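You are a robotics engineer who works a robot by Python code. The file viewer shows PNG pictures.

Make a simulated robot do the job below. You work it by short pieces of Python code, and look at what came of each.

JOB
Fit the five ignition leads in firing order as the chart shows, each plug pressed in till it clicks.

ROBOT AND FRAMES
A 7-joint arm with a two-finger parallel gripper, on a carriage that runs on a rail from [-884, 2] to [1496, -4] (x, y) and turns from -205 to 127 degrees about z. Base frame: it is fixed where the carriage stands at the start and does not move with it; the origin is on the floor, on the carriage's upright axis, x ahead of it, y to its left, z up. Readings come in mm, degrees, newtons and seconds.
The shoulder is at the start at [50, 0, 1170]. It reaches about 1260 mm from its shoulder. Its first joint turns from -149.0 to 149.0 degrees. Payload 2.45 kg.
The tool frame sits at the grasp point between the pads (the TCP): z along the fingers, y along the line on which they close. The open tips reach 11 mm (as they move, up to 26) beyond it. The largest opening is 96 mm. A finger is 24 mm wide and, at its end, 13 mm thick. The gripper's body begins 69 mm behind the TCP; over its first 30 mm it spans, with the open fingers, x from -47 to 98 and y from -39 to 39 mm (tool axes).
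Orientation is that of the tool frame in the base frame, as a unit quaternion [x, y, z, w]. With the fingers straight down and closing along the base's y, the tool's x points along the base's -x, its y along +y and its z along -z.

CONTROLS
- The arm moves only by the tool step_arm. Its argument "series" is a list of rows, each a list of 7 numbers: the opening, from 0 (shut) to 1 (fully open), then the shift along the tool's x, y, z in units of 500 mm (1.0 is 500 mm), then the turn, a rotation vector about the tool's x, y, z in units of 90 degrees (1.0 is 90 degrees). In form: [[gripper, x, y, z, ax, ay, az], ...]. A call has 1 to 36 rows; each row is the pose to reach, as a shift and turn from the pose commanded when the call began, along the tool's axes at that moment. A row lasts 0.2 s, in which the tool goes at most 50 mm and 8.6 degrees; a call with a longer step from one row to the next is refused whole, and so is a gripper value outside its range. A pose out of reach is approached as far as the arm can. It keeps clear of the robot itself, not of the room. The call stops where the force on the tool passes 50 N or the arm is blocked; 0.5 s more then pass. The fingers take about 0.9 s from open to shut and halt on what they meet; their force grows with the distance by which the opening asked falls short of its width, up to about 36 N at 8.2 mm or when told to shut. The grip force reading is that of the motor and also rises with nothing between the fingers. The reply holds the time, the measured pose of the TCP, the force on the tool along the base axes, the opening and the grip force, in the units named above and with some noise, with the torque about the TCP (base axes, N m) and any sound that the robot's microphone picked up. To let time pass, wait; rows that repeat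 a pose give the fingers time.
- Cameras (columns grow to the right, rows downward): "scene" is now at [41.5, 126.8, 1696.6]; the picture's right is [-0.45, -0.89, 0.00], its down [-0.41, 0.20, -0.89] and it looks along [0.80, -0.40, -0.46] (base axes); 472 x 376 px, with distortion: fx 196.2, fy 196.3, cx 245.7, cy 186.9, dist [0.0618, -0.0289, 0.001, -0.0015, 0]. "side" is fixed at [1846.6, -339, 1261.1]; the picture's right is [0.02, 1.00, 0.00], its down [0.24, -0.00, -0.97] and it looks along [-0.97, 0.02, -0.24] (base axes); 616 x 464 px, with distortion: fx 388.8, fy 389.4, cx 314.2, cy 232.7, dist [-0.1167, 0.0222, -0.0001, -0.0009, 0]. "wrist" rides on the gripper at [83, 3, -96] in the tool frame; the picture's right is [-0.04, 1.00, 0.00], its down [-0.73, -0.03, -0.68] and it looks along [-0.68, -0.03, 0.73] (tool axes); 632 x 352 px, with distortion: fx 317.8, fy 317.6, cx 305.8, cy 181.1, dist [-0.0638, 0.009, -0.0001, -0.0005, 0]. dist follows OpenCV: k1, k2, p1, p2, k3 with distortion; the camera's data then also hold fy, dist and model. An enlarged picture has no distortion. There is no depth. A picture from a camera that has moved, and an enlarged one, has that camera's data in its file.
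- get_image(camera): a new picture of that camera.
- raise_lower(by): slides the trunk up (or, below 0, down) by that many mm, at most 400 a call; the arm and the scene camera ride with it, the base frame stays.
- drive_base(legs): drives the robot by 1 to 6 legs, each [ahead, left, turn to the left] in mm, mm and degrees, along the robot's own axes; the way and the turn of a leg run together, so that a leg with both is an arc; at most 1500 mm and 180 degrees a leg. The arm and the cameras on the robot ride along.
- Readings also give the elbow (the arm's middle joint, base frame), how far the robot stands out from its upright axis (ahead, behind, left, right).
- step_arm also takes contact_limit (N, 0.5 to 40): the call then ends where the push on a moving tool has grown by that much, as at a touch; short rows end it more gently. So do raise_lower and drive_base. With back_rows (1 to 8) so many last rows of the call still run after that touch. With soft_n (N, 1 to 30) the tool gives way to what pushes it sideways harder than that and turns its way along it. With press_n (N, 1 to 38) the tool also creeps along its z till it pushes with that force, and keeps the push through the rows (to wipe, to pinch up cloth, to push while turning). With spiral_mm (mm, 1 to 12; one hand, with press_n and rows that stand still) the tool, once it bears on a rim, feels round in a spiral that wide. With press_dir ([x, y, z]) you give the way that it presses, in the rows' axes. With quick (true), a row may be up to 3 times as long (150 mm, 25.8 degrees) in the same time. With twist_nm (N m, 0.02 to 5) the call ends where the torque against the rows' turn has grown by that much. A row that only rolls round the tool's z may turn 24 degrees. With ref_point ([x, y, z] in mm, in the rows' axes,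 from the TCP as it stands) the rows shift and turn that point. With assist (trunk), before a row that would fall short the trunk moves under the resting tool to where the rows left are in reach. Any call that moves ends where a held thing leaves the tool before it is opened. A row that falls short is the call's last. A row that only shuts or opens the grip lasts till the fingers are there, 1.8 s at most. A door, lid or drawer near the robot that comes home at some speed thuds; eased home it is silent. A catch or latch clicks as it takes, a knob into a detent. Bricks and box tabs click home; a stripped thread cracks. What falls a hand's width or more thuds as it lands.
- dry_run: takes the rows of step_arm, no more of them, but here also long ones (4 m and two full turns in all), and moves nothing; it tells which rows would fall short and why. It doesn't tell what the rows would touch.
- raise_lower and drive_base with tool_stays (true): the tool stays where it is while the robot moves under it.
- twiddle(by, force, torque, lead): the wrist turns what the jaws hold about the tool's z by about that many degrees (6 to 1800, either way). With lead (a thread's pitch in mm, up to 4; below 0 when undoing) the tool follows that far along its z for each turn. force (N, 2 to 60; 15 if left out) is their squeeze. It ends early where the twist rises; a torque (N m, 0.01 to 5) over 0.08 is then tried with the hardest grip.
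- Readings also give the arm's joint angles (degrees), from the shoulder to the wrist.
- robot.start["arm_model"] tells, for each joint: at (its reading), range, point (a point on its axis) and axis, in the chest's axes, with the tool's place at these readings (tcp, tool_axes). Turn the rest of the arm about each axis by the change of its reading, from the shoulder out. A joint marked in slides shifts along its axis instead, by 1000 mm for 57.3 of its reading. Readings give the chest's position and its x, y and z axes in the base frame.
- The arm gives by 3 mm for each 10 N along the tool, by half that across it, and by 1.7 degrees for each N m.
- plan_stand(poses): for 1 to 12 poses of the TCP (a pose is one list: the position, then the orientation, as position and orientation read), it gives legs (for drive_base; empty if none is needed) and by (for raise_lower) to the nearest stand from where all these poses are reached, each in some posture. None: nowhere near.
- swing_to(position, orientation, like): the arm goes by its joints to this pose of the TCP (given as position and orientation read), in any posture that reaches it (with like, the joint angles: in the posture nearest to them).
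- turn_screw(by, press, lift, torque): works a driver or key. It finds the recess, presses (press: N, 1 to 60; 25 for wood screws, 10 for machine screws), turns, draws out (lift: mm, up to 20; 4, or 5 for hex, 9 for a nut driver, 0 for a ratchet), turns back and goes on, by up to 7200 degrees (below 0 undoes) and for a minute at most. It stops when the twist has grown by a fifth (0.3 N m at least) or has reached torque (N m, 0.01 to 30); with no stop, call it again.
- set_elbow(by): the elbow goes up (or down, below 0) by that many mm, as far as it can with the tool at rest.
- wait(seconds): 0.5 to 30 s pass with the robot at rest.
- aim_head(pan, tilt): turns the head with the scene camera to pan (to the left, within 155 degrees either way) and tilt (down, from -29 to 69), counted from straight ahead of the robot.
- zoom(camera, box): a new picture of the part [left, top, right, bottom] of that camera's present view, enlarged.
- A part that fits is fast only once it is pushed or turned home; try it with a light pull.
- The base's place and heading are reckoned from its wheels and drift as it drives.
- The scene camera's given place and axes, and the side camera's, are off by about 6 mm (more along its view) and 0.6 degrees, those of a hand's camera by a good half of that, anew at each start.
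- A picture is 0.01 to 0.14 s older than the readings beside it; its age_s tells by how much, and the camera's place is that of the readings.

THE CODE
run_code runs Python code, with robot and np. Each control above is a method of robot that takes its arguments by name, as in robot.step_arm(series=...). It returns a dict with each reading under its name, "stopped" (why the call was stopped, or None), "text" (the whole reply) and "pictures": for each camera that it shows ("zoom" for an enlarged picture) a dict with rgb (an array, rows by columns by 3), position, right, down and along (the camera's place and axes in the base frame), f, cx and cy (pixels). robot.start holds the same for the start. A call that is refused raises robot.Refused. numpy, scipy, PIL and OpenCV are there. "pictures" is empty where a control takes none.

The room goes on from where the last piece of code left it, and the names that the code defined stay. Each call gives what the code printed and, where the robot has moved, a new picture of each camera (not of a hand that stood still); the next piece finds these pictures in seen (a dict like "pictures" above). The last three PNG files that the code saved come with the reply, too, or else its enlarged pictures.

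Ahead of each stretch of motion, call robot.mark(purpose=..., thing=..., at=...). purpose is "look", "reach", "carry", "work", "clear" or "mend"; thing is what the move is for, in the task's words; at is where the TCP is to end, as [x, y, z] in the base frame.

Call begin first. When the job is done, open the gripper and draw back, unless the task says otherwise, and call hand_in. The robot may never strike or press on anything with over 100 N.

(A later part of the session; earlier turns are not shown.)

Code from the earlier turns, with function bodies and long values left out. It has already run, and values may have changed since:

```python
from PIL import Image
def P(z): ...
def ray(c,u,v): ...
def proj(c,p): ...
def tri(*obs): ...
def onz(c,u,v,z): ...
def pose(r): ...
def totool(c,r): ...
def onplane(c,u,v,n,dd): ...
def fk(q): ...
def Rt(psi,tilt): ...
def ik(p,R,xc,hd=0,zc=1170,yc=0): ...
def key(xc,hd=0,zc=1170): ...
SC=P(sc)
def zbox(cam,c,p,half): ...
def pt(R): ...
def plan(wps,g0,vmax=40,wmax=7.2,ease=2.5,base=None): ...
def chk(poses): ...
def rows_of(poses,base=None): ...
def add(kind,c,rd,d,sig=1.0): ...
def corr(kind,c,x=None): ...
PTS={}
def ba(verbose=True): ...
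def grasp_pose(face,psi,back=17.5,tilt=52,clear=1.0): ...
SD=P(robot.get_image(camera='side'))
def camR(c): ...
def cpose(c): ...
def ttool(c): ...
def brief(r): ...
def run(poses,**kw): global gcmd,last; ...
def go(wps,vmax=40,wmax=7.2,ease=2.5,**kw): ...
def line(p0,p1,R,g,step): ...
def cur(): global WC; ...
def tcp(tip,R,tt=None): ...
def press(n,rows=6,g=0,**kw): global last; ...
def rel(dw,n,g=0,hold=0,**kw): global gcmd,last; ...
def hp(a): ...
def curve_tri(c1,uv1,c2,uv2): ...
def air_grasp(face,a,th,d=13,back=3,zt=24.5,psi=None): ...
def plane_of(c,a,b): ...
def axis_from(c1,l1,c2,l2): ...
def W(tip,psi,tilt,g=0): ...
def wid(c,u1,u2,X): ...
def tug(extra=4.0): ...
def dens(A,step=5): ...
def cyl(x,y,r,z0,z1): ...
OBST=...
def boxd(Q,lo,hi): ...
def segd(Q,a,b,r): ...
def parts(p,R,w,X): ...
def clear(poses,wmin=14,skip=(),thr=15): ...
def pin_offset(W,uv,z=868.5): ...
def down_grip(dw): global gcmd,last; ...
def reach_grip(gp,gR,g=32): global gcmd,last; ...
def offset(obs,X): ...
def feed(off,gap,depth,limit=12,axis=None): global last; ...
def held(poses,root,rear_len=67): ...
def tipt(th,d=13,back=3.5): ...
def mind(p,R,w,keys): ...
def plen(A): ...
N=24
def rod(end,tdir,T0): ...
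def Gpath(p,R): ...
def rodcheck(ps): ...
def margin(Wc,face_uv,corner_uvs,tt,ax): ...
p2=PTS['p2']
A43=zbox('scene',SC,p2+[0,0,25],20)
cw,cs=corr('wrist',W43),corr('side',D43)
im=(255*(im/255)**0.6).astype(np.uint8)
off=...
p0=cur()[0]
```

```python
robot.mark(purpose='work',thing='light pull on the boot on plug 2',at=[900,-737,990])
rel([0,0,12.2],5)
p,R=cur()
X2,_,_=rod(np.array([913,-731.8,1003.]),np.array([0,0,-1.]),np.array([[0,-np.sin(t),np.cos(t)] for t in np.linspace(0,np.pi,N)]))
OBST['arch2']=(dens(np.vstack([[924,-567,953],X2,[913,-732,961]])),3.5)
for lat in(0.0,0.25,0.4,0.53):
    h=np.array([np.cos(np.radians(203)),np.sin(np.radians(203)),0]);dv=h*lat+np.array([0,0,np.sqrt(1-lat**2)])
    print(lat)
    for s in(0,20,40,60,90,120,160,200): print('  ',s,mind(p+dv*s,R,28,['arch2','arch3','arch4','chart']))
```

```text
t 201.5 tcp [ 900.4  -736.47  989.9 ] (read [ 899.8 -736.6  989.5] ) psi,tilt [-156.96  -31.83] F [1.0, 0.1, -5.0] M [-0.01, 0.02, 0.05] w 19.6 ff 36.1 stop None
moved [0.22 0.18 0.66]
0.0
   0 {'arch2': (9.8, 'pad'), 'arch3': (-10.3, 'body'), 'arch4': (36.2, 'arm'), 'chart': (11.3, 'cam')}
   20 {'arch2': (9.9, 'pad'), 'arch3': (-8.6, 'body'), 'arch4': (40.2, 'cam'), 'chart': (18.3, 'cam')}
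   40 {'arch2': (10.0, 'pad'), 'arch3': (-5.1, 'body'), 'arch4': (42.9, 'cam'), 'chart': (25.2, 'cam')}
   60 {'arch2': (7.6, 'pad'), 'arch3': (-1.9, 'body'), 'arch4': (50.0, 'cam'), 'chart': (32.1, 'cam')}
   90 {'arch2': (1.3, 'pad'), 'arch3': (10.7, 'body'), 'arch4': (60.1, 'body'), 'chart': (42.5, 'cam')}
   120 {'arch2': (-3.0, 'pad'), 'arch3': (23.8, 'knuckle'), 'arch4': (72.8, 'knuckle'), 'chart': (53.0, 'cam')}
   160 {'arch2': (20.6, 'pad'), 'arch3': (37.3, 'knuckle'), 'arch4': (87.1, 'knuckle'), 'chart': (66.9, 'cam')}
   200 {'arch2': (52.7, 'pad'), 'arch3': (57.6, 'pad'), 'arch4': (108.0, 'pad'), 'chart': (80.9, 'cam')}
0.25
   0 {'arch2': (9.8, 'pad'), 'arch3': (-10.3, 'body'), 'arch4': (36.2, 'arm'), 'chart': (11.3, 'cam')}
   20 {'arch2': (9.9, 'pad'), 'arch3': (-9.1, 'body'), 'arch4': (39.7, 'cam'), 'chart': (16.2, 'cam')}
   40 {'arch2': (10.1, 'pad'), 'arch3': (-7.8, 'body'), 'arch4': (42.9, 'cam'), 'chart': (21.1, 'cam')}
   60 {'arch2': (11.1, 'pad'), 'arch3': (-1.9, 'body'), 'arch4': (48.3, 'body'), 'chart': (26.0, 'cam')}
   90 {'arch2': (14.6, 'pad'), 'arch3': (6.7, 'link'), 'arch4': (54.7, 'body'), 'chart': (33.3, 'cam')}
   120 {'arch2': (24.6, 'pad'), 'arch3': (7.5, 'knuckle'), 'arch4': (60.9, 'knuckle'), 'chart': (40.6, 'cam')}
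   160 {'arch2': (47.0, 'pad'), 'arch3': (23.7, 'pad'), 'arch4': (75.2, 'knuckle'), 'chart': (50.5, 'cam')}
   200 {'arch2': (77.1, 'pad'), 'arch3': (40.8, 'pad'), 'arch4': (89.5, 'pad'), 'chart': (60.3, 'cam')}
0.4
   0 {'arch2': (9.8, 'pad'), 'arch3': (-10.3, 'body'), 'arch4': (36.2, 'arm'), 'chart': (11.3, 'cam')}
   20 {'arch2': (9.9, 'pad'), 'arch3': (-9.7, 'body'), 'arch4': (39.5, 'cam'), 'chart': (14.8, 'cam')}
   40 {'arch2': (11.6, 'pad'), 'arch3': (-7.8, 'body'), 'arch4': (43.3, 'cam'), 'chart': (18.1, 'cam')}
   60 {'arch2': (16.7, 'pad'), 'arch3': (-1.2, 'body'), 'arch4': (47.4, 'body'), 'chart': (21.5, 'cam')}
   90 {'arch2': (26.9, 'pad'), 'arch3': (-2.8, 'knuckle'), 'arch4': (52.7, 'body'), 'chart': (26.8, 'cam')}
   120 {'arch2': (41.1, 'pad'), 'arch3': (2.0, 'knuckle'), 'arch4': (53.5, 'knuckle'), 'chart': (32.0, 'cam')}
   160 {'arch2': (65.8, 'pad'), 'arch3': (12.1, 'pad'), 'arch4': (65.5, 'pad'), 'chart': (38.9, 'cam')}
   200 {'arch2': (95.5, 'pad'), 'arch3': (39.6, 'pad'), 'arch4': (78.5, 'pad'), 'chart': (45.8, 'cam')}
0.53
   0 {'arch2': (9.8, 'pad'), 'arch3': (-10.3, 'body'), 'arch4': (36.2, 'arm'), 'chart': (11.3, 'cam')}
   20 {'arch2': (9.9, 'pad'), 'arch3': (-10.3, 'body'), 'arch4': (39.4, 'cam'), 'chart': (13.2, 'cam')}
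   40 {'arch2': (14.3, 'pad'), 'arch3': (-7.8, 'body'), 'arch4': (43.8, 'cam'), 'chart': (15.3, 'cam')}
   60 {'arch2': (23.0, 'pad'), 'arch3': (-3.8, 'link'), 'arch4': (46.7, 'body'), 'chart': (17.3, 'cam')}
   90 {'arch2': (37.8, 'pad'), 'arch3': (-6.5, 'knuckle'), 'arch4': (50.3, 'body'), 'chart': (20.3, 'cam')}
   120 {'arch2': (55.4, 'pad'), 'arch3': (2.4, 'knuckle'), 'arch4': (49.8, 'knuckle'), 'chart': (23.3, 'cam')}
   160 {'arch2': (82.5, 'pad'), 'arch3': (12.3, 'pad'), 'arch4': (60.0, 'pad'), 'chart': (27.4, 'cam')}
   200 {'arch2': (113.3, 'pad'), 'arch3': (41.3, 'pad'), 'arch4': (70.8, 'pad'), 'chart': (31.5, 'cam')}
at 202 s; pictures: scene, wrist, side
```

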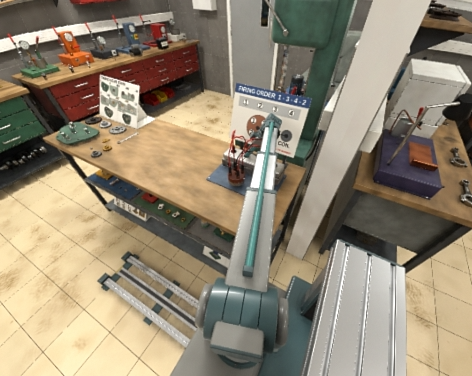

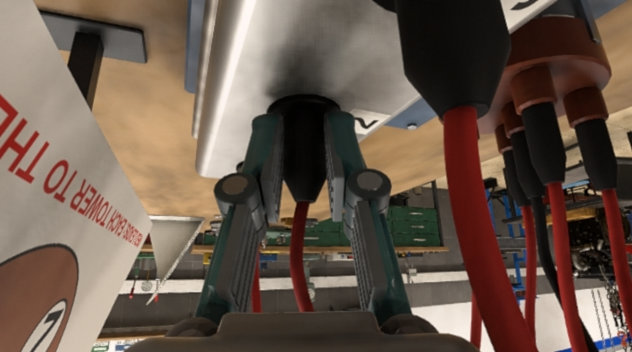

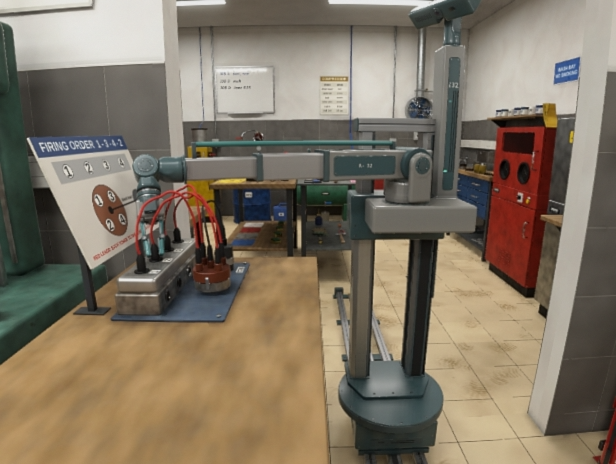

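```python
dv=h*0.22+np.array([0,0,np.sqrt(1-0.22**2)])
wps=[(p+dv*60,R,28),(p+dv*140,R,28),(p+dv*215,R,32),((880,-620,1240),Rt(195,-28),70),((1010,-360,1215),Rt(175,-20),96)]
ps=plan(wps,28,26,6,base=(p,R));chk(ps);clear(ps[4:],thr=15)
dr=robot.dry_run(series=rows_of(ps,(p,R)))['text'];print(dr)
if 'every row' in dr:
    robot.mark(purpose='clear',thing='spark-plug boot of lead 2',at=[1010,-360,1215])
    rel([0,0,-1.8],1,g=28)
    go(wps,vmax=26,wmax=6)
    F1=zbox('scene',SC,(860,-660,1020),42)
    F2=zbox('side',SD,(870,-660,1030),70)
    F3=zbox('side',SD,(860,-590,970),30)
```

```text
n 28 min [  41.08   90.62  592.9    11.63 -106.45  -93.3 ] max [ 74.57 115.25 851.9   32.94 -92.6  -32.34]
close: {('arch3', 'knuckle'): (8.4, 0), ('arch3', 'link'): (9.1, 0), ('arch2', 'pad'): (13.5, 0)}
every row is in reach
t 202.4 tcp [ 901.77 -737.4   990.92] (read [ 900.7 -737.5  990. ] ) psi,tilt [-156.93  -32.14] F [0.0, -0.3, 0.6] M [0.03, 0.05, 0.0] w 28.3 ff 0.0 stop None
moved [ 1.38 -0.93  1.02]
n 28 min [  41.08   90.65  592.9    11.63 -106.45  -93.21] max [ 74.58 115.25 851.62  32.94 -92.78 -32.34]
t 208.6 tcp [1011.14 -360.69 1214.72] (read [1010.7 -360.5 1214.6] ) psi,tilt [174.97 -19.88] F [0.1, -0.1, -0.3] M [0.01, 0.01, -0.02] w 94.2 ff 0.1 stop None
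at 209 s; pictures: scene, wrist, side, 618_zoom.png, 619_zoom.png, 620_zoom.png
```

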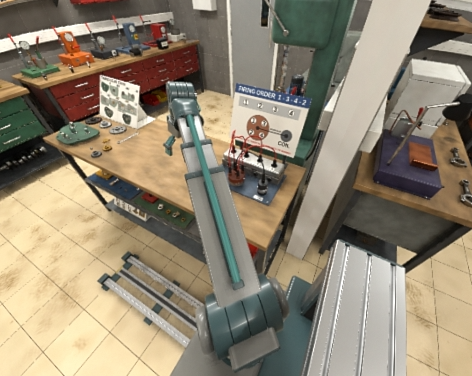

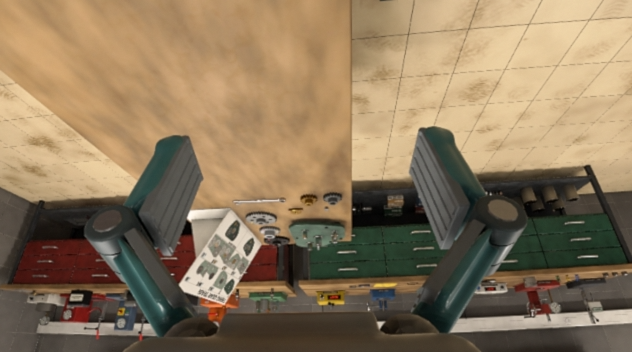

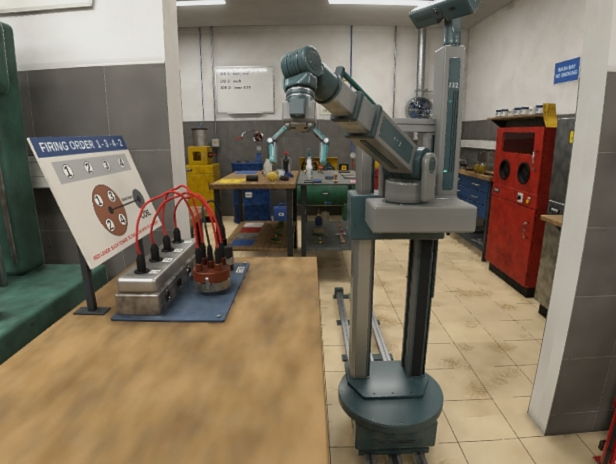

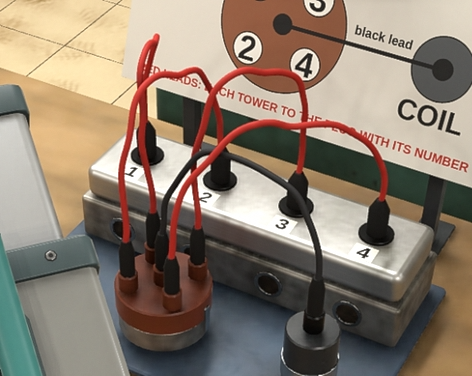

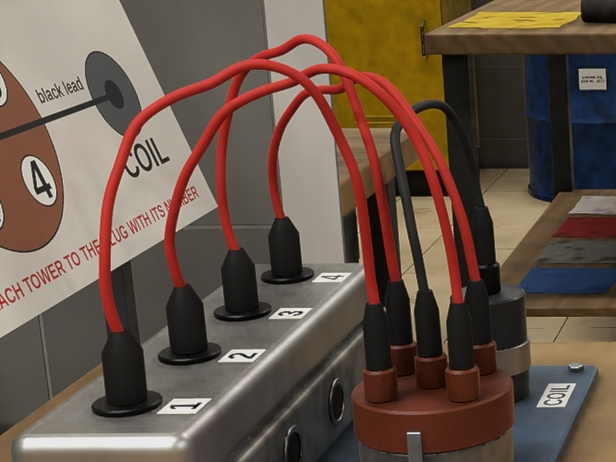

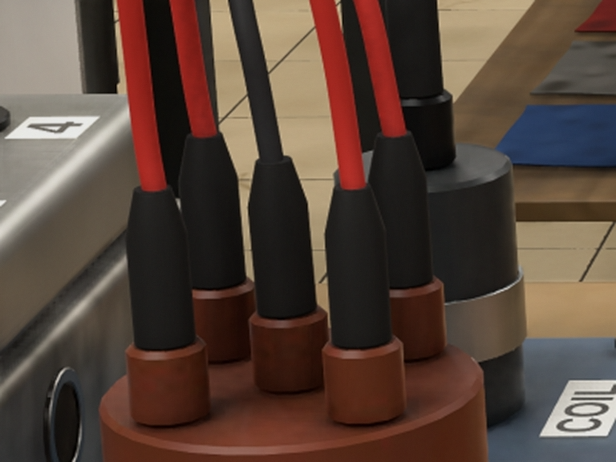

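```python
F4=zbox('side',SD,(900,-731,975),34)
F5=zbox('side',SD,PTS['coil']+[0,0,10],20)
F6=zbox('scene',SC,(865,-700,1050),60)
```

```text
at 209 s; pictures: 622_zoom.png, 623_zoom.png, 624_zoom.png
```

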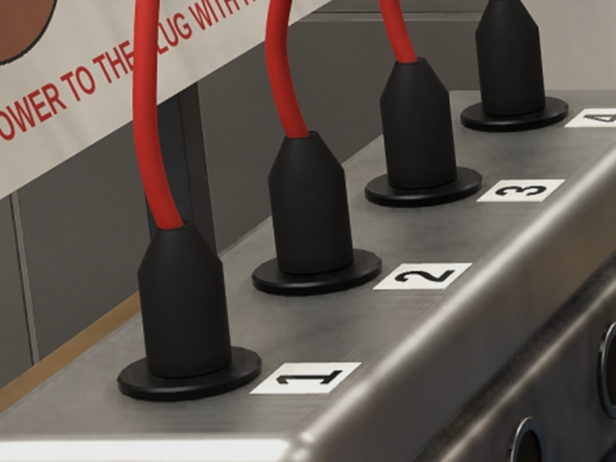

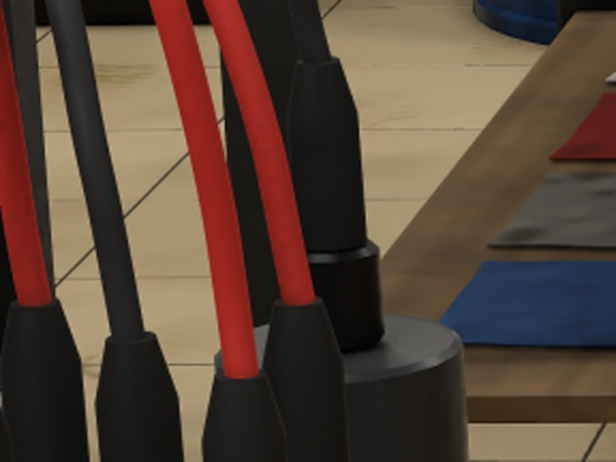

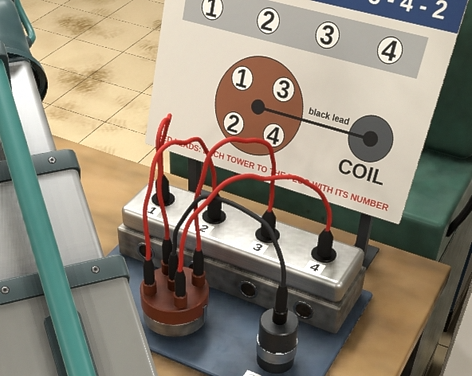

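Request:
hand_in()

```text
Handed in.
```

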